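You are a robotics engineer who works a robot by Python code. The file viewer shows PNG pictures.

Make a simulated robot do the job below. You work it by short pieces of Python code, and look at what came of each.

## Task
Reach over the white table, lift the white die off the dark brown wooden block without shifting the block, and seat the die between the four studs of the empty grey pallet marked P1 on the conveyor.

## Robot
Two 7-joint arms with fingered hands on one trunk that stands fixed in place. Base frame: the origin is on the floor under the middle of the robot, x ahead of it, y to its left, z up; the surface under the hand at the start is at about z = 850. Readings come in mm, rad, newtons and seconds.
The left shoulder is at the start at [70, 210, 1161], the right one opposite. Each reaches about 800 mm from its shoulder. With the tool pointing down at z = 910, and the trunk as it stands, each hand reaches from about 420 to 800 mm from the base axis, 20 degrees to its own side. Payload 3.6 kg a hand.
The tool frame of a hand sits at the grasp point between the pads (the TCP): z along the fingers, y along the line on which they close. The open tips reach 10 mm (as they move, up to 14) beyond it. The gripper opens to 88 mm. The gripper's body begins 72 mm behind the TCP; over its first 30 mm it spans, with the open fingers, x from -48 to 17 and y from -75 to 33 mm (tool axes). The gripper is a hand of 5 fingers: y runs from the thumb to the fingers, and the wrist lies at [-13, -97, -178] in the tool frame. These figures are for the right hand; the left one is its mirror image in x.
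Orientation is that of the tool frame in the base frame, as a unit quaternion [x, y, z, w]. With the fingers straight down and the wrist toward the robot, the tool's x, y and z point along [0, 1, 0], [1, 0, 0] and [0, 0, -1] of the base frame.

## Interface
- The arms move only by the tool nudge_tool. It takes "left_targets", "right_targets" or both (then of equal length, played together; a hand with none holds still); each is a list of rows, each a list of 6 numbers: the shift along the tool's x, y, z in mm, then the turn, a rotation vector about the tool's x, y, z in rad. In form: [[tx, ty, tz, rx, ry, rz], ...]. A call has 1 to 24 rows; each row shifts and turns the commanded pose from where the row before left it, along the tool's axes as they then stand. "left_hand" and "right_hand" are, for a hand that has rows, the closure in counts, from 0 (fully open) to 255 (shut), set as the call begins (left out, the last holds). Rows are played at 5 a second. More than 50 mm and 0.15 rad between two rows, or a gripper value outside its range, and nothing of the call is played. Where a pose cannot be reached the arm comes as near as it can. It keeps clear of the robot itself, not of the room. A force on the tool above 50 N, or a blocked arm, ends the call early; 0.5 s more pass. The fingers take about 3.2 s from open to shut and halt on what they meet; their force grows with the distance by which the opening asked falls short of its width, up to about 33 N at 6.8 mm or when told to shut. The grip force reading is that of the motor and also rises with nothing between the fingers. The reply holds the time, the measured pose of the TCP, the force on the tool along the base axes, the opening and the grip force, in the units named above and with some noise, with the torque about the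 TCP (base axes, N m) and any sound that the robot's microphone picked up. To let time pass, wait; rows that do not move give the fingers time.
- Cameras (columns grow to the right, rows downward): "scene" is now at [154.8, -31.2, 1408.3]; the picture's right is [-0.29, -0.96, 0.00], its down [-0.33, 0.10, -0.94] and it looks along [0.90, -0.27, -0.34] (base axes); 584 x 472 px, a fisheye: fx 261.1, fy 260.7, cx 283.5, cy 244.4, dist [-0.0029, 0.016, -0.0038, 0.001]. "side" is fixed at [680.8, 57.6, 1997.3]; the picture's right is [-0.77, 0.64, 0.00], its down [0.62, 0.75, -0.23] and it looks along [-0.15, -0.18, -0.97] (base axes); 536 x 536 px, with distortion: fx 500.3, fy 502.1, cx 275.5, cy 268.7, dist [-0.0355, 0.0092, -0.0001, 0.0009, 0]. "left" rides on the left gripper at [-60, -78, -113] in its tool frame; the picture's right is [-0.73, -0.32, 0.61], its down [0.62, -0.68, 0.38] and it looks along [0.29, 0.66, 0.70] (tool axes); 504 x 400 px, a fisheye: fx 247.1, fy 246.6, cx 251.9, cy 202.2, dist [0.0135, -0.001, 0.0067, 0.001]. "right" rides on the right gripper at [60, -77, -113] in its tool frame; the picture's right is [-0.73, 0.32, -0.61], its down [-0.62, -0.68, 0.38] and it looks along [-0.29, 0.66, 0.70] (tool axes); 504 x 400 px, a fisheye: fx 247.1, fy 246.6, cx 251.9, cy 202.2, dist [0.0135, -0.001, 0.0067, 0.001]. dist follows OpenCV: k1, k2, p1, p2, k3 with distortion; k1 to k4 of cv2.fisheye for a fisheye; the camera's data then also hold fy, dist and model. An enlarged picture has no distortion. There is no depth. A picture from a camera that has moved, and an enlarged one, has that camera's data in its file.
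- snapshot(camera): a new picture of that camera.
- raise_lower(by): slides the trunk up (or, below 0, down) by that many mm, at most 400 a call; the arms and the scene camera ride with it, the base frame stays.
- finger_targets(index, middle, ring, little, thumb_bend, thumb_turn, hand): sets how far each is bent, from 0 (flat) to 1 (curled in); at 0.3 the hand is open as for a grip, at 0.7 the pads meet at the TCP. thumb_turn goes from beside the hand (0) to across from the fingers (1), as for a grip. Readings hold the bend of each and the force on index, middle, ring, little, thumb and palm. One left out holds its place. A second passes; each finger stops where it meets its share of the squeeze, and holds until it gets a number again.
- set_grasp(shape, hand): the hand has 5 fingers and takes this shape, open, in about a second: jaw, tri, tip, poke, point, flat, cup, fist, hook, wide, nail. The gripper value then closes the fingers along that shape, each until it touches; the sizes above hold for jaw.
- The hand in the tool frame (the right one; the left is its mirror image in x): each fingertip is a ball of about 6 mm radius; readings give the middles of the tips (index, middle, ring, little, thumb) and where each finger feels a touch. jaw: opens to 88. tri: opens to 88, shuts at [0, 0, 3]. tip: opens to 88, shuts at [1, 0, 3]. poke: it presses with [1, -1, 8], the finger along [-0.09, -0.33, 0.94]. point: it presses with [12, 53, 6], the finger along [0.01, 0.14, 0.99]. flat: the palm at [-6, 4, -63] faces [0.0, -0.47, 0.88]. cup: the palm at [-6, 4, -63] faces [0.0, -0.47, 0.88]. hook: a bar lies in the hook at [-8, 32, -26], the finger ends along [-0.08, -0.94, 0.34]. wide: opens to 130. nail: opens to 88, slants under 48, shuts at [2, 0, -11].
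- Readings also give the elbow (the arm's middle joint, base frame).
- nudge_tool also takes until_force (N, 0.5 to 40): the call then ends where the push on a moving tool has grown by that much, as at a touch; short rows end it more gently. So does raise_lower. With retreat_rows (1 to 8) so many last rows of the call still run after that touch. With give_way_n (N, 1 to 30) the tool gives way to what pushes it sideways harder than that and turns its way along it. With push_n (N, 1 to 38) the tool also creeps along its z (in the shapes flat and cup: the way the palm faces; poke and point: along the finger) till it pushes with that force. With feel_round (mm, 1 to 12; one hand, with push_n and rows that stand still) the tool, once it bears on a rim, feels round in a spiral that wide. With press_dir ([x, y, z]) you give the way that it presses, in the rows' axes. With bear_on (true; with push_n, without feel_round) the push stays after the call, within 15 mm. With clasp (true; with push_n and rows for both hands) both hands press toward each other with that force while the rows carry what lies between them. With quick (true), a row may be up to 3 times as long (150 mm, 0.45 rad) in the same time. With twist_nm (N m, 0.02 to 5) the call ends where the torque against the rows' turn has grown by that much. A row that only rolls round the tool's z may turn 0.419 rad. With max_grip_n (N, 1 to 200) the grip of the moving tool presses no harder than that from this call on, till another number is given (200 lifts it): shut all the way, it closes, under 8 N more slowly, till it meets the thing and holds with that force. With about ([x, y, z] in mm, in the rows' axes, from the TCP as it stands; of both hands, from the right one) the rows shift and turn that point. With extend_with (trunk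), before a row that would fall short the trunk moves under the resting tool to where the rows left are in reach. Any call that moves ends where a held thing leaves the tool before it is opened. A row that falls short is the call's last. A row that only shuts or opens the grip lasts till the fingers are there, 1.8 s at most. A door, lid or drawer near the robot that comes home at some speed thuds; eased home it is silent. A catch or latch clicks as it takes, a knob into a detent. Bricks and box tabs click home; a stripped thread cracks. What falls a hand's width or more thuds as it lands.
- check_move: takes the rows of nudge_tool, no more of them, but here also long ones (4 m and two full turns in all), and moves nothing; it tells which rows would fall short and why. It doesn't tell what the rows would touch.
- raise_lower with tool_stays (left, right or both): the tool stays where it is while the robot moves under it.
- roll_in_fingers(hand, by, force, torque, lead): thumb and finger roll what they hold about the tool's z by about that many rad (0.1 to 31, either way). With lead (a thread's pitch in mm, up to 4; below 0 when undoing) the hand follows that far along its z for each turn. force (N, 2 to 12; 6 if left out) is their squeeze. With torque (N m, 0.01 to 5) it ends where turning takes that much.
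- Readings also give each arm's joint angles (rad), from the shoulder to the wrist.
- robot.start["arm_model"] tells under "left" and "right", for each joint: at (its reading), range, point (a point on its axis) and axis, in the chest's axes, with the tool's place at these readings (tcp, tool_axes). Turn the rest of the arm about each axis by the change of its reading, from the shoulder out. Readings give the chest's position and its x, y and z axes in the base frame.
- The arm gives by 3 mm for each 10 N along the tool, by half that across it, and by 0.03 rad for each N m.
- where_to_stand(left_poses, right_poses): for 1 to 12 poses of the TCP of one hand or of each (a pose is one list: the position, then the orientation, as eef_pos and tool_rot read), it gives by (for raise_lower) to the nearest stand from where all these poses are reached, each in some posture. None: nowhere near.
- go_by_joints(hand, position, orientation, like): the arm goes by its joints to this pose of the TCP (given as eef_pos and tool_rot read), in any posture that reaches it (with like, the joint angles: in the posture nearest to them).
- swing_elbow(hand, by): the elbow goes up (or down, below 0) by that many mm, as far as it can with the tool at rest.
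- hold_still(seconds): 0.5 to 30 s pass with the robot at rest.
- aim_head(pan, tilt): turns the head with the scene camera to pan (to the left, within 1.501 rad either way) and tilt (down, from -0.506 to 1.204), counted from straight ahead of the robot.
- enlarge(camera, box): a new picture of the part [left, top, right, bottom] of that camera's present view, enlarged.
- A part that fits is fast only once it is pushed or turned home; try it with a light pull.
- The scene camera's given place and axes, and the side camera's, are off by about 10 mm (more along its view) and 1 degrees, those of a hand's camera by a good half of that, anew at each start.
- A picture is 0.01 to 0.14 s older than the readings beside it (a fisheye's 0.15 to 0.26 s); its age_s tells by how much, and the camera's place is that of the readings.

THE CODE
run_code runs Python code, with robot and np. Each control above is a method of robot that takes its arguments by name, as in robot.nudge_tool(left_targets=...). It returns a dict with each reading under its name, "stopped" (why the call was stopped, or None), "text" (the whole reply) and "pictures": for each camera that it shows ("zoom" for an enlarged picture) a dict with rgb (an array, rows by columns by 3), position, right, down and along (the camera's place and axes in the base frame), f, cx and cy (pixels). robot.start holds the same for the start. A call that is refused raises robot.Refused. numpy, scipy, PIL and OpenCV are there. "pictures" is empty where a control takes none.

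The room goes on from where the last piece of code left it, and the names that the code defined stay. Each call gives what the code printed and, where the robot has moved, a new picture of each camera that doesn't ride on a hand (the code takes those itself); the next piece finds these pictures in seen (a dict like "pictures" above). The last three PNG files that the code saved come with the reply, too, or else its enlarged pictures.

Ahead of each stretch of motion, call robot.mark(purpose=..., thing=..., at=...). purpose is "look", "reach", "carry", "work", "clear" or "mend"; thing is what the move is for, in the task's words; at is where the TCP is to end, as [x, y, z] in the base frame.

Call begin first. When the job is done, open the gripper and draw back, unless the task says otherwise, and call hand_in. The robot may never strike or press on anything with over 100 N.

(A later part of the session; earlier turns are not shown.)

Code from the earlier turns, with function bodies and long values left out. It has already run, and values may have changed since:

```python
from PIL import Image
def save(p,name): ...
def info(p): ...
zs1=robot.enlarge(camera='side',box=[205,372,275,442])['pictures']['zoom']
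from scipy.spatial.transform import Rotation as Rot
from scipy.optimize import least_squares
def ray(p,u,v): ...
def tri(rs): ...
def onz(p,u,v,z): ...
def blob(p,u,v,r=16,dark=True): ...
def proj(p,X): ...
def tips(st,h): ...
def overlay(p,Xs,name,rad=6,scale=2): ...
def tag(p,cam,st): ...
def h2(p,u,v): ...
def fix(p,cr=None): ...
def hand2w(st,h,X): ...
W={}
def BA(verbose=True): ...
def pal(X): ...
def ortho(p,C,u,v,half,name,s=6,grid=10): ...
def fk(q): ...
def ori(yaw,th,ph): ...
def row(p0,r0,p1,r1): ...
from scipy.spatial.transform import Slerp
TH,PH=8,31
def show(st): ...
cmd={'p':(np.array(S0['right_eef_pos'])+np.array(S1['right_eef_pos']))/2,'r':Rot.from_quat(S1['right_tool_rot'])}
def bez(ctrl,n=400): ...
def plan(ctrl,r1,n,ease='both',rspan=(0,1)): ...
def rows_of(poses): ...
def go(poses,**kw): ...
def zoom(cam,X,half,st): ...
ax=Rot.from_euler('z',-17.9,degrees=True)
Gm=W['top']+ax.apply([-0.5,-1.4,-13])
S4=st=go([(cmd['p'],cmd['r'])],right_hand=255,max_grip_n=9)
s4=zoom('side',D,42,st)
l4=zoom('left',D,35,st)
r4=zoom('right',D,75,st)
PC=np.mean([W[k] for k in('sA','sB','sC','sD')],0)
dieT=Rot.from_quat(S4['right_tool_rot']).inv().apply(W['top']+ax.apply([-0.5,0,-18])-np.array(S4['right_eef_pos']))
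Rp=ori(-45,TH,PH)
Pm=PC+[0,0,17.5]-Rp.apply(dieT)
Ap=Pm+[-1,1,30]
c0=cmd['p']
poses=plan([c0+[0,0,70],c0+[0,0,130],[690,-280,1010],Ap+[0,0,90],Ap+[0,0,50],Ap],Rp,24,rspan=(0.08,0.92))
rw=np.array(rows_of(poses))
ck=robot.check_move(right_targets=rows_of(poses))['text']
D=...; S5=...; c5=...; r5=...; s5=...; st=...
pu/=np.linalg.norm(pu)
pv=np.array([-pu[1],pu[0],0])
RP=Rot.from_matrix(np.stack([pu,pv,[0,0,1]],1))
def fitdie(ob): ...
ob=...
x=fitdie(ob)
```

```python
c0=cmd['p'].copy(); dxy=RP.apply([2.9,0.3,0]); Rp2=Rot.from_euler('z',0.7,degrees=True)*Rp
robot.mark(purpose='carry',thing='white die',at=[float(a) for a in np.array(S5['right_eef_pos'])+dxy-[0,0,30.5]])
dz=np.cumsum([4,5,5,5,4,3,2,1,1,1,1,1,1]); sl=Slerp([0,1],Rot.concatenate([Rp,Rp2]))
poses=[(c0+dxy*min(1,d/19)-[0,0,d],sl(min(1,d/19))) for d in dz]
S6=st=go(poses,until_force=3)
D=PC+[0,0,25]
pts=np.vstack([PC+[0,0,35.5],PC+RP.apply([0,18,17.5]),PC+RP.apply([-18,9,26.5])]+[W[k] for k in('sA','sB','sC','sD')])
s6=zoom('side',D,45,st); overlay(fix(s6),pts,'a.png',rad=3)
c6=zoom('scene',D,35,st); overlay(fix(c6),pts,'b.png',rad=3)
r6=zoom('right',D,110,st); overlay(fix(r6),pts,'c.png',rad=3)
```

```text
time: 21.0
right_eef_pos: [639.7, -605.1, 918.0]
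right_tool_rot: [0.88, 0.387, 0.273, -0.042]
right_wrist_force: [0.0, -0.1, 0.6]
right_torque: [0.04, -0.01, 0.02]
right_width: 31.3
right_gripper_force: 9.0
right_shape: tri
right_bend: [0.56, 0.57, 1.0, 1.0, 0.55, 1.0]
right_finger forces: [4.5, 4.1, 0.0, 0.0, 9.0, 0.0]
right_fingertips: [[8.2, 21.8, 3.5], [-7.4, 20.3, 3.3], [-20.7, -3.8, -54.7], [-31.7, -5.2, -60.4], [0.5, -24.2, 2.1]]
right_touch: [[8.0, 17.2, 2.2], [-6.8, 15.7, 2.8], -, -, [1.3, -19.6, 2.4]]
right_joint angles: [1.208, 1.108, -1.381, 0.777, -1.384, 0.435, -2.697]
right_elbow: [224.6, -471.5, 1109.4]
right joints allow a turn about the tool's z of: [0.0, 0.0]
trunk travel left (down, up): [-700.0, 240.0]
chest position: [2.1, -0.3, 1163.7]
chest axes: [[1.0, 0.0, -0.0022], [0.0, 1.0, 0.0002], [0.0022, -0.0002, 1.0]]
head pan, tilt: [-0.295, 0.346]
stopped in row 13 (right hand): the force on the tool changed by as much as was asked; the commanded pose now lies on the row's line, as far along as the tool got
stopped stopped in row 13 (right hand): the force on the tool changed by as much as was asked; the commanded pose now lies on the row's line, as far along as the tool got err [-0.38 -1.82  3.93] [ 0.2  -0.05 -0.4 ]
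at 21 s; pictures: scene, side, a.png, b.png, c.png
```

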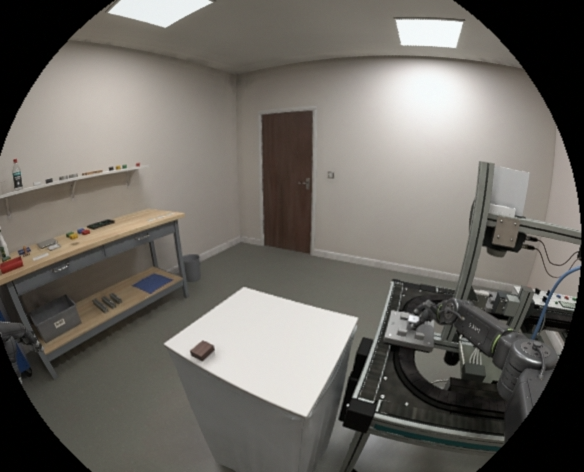

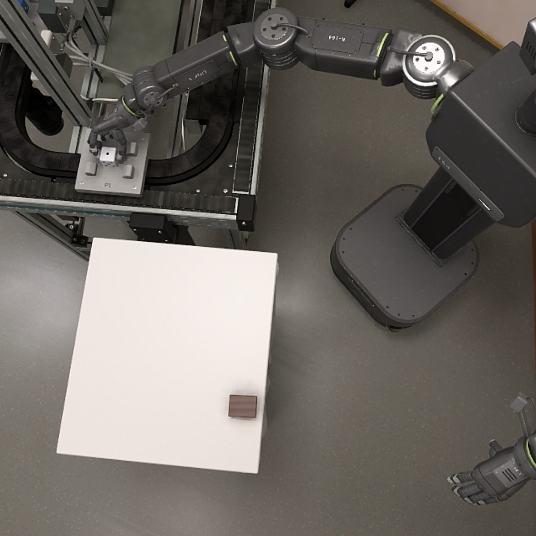

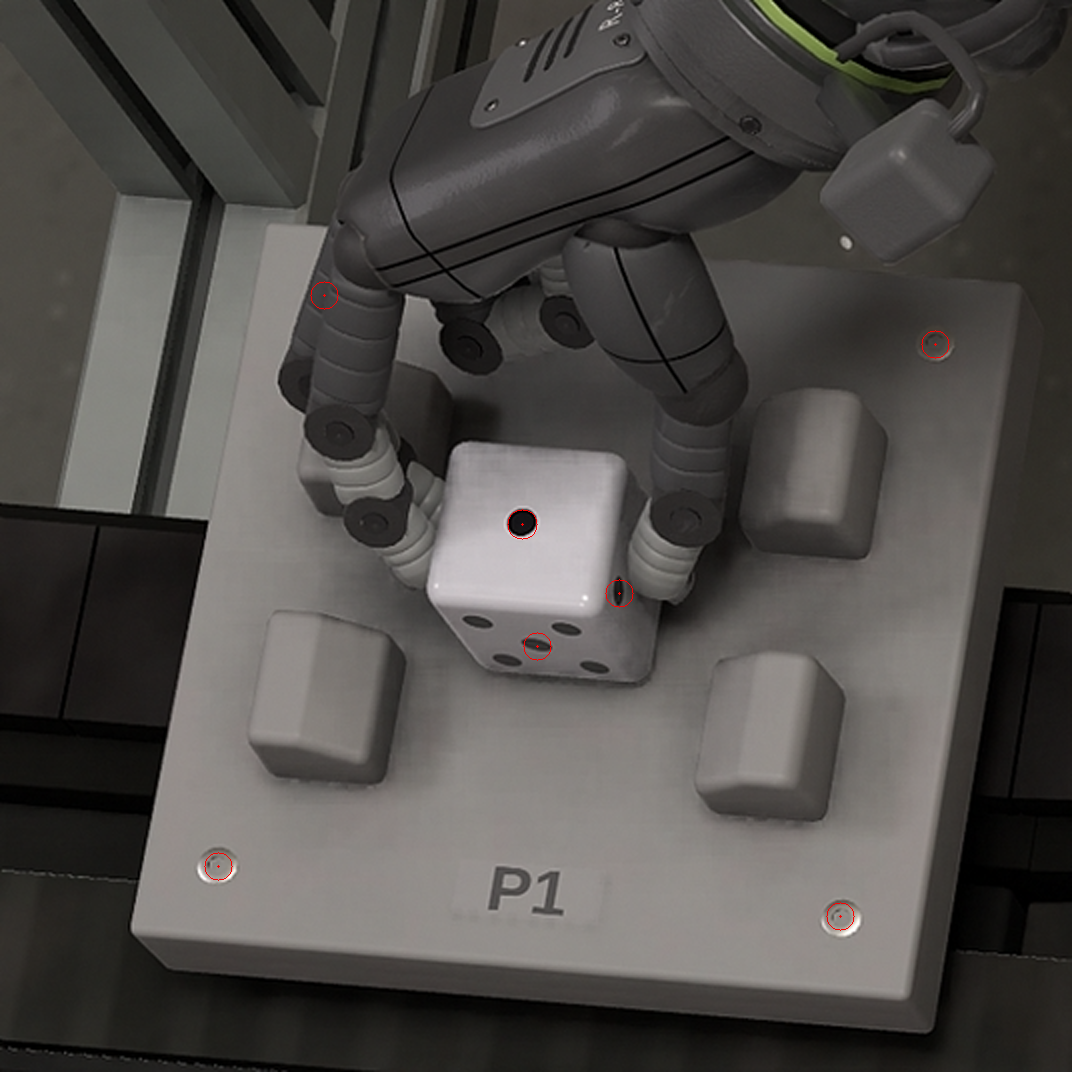

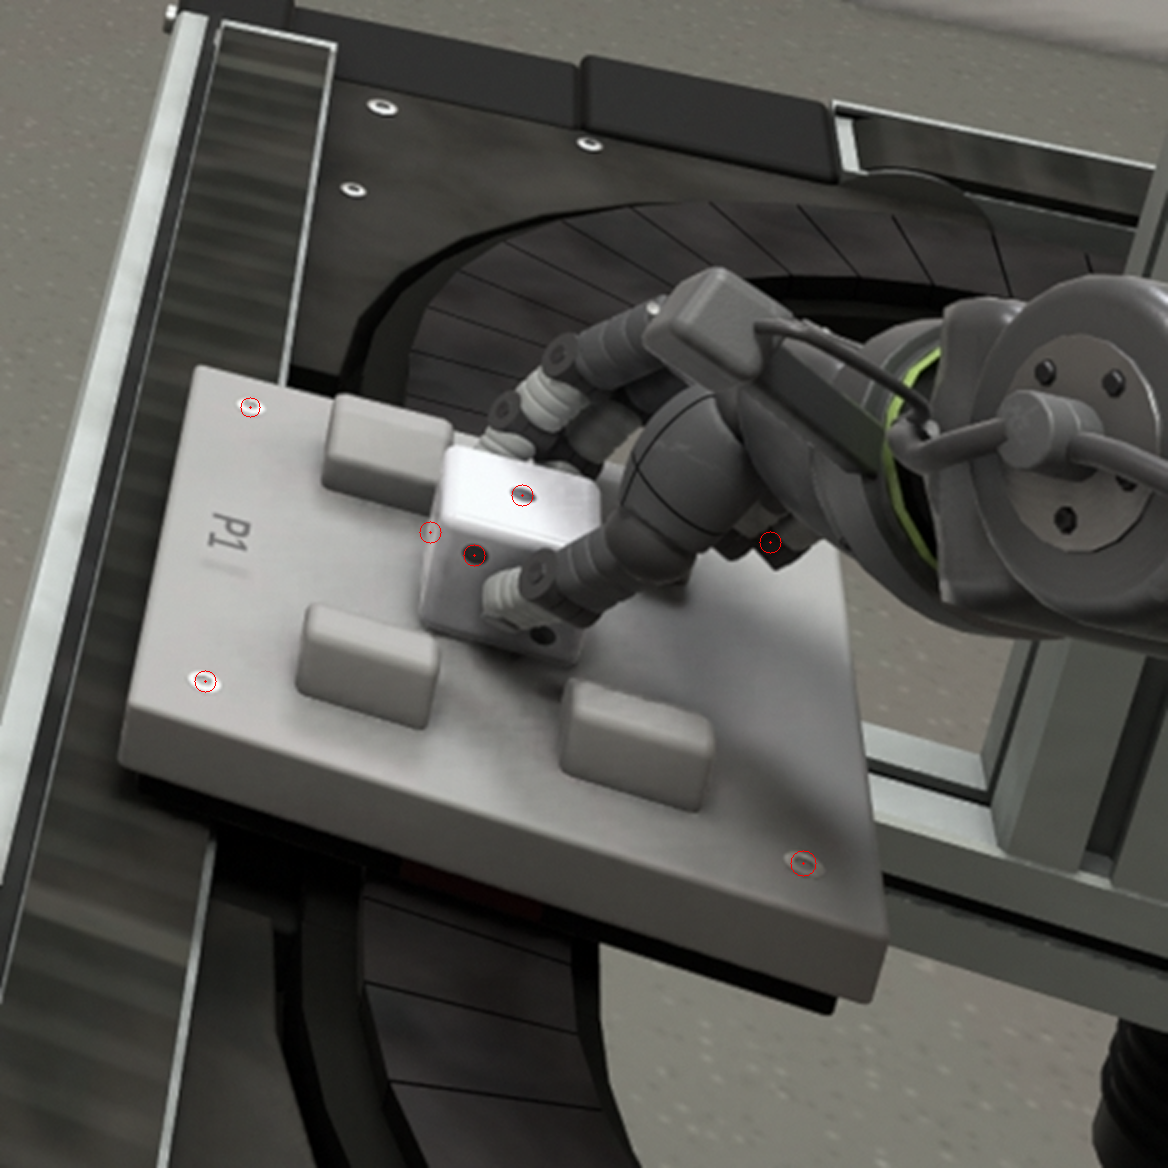

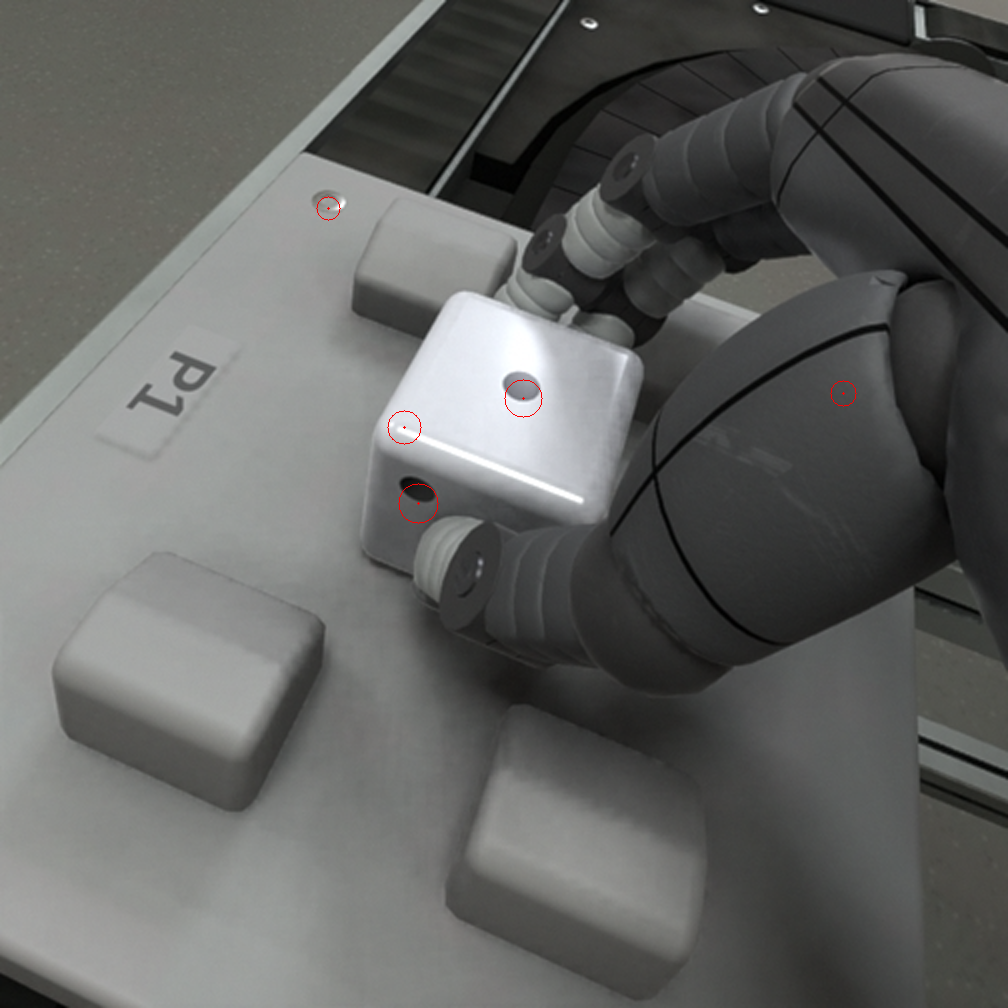

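```python
cmd['p']=np.array(S6['right_eef_pos'],float); cmd['r']=Rp2
c0=cmd['p'].copy(); END=c0+RP.apply([-100,10,130])
robot.mark(purpose='clear',thing='white die',at=[float(a) for a in END])
st=go([(cmd['p'],cmd['r'])],right_hand=100)
if st['right_width']>48 and max(st['right_finger forces'])<0.6:
    poses=plan([c0+[0,0,70],c0+[0,0,110],END],Rp2,10)
    ck=robot.check_move(right_targets=rows_of(poses))['text']; print(ck)
    if ck.startswith('every row'):
        S7=st=go(poses,right_hand=0)
s7=zoom('side',D,45,st); overlay(fix(s7),pts,'a.png',rad=3)
c7=zoom('scene',D,35,st); overlay(fix(c7),pts,'b.png',rad=3)
zb=robot.enlarge(camera='side',box=[205,372,275,442])['pictures']['zoom']
Image.fromarray(np.hstack([zs1['rgb'],zb['rgb']])).save('c.png')
```

```text
time: 22.9
right_eef_pos: [639.9, -605.4, 917.7]
right_tool_rot: [0.88, 0.387, 0.273, -0.042]
right_wrist_force: [-0.1, 0.0, -0.1]
right_mean force: [-0.21, 0.03, 0.33]
right_torque: [-0.01, 0.0, -0.01]
right_width: 53.5
right_gripper_force: 0.0
right_shape: tri
right_bend: [0.46, 0.46, 0.95, 0.97, 0.46, 0.99]
right_finger forces: [0.0, 0.0, 0.0, 0.1, 0.0, 0.1]
right_fingertips: [[6.6, 33.0, 3.5], [-7.4, 32.6, 4.1], [-21.1, -6.3, -45.7], [-30.5, -7.1, -53.2], [0.1, -33.4, 3.5]]
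right_joint angles: [1.206, 1.108, -1.381, 0.777, -1.384, 0.433, -2.695]
right_elbow: [224.6, -471.5, 1109.4]
right joints allow a turn about the tool's z of: [0.0, 0.0]
trunk travel left (down, up): [-700.0, 240.0]
chest position: [2.3, -0.5, 1163.7]
chest axes: [[1.0, 0.0, -0.0024], [0.0, 1.0, 0.0004], [0.0024, -0.0004, 1.0]]
head pan, tilt: [-0.295, 0.346]
stopped None err [ 0.2 -0.3 -0.3] [ 0.2  -0.05 -0.4 ]
every row is in reach
right fingertips at the last pose, as now bent (base frame): [[604.0, -544.0, 1052.0], [595.0, -552.0, 1045.0], [539.0, -549.0, 1074.0], [530.0, -557.0, 1075.0], [553.0, -503.0, 1040.0]]
time: 25.5
right_eef_pos: [575.7, -526.6, 1047.8]
right_tool_rot: [0.879, 0.39, 0.272, -0.04]
right_wrist_force: [0.2, -0.5, -1.7]
right_torque: [-0.01, 0.0, -0.02]
right_width: 82.7
right_gripper_force: 0.0
right_shape: tri
right_bend: [0.3, 0.3, 0.95, 0.96, 0.34, 0.97]
right_finger forces: [0.0, 0.0, 0.1, 0.0, 0.0, 0.1]
right_fingertips: [[7.6, 48.8, 2.5], [-7.1, 48.8, 3.7], [-21.1, -6.3, -45.7], [-31.3, -7.0, -51.4], [-0.7, -50.6, 1.0]]
right_joint angles: [1.47, 1.482, -1.41, 1.567, -1.96, 0.757, -1.976]
right_elbow: [124.4, -513.1, 1165.0]
right joints allow a turn about the tool's z of: [0.873, -0.349]
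trunk travel left (down, up): [-700.0, 240.0]
chest position: [1.9, -0.5, 1163.7]
chest axes: [[1.0, 0.0, -0.002], [0.0, 1.0, 0.0003], [0.002, -0.0003, 1.0]]
head pan, tilt: [-0.295, 0.346]
stopped None err [-0.34  0.73 -0.2 ] [-0.14 -0.08 -0.11]
at 25 s; pictures: scene, side, a.png, b.png, c.png
```

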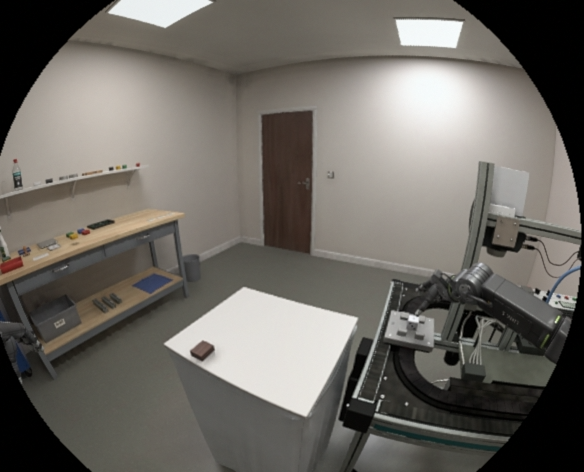

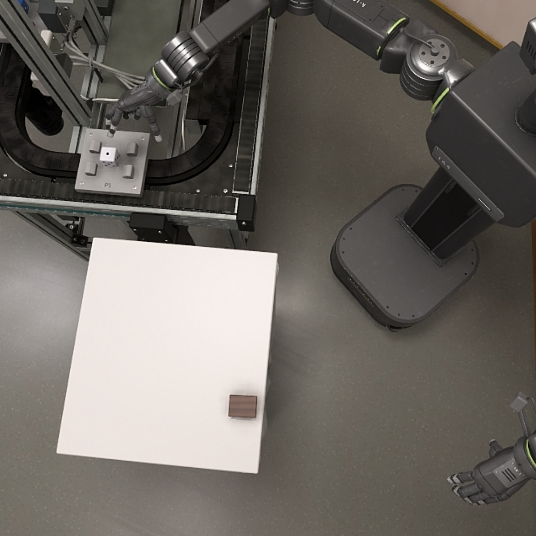

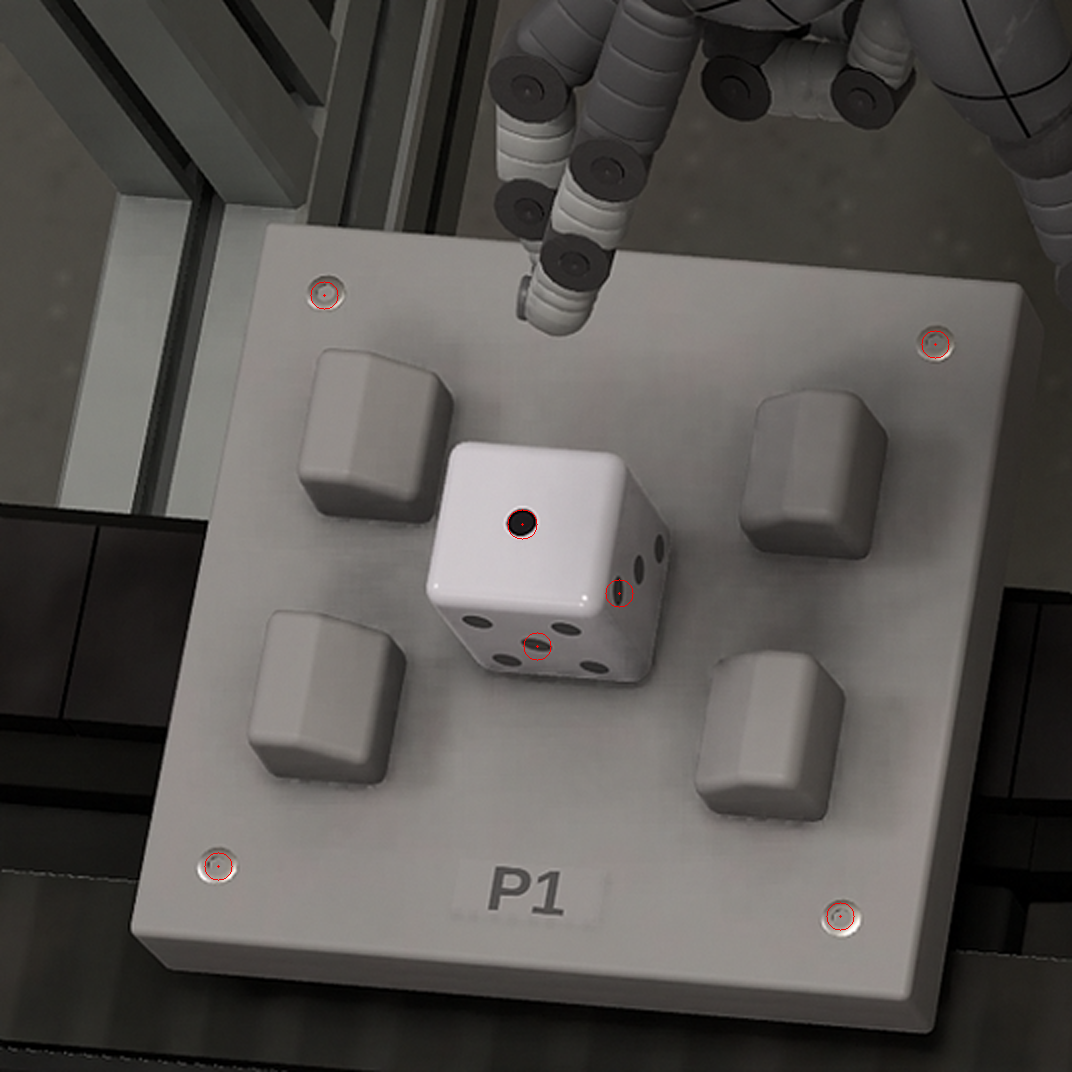

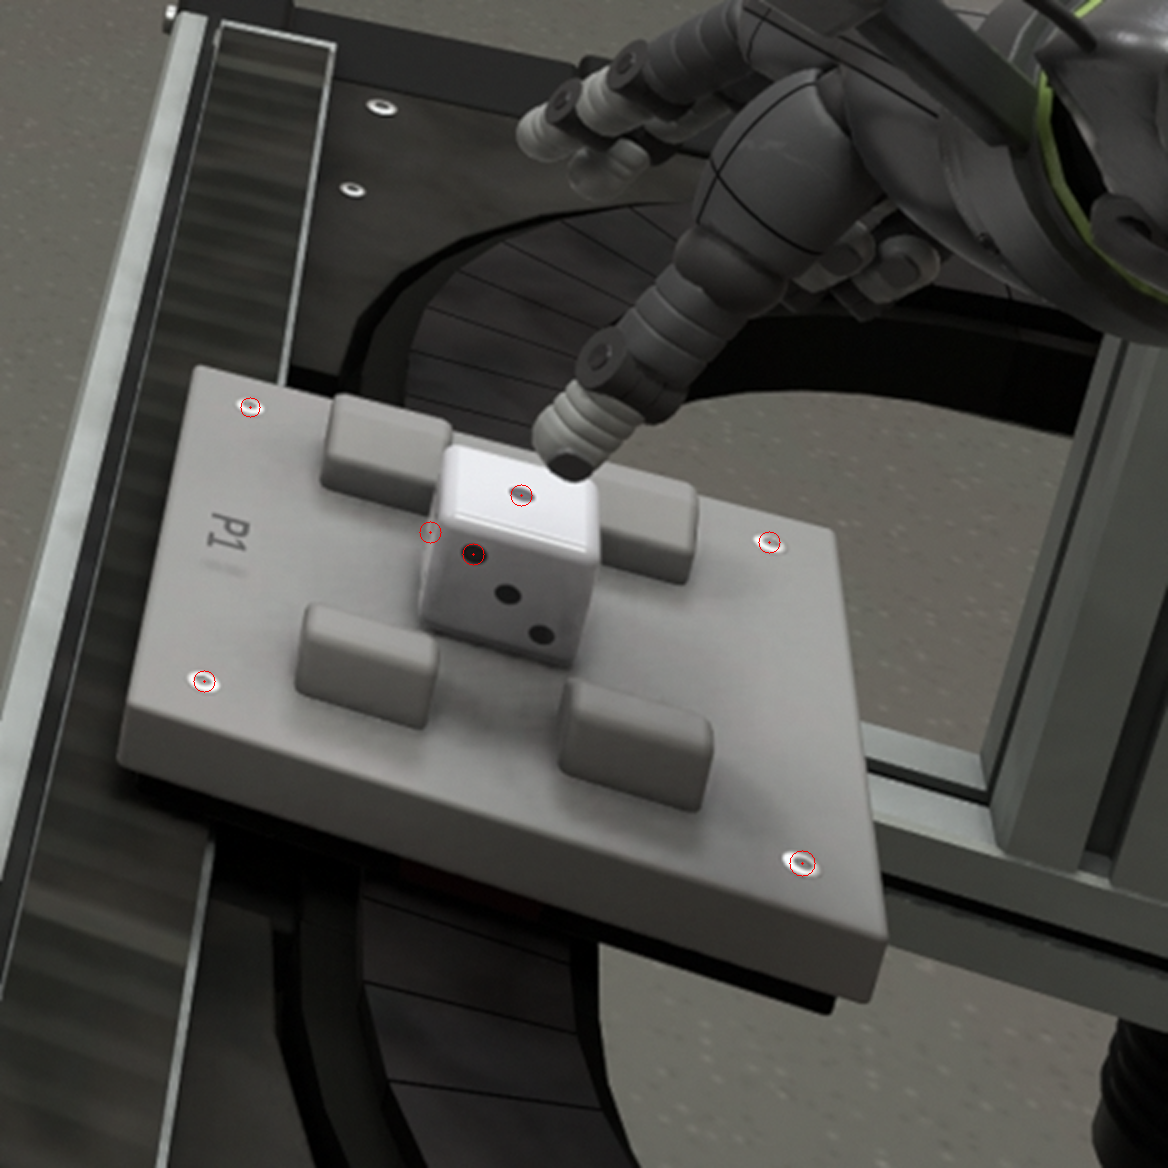

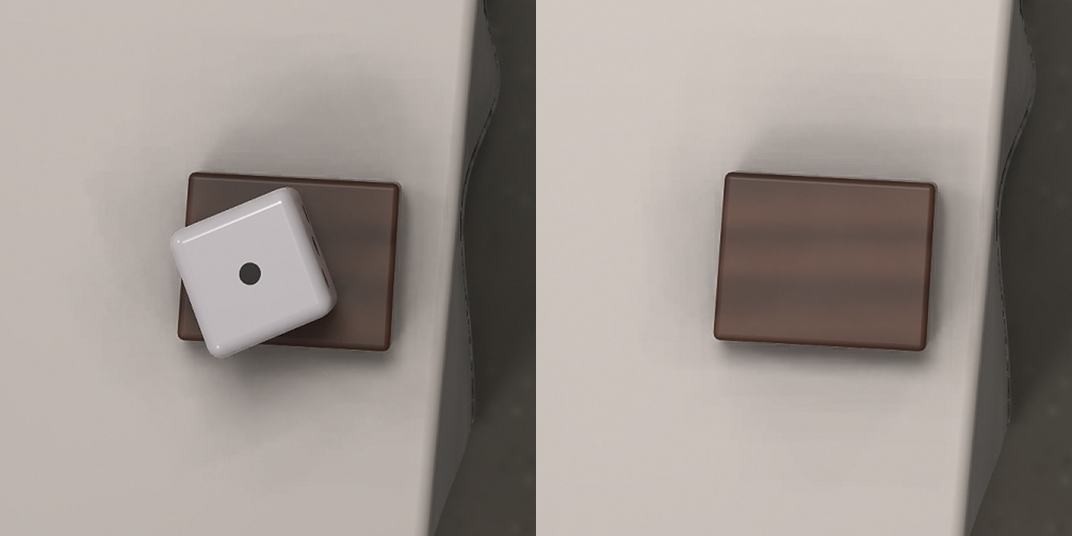

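Request:
hand_in()

```text
Handed in.
```

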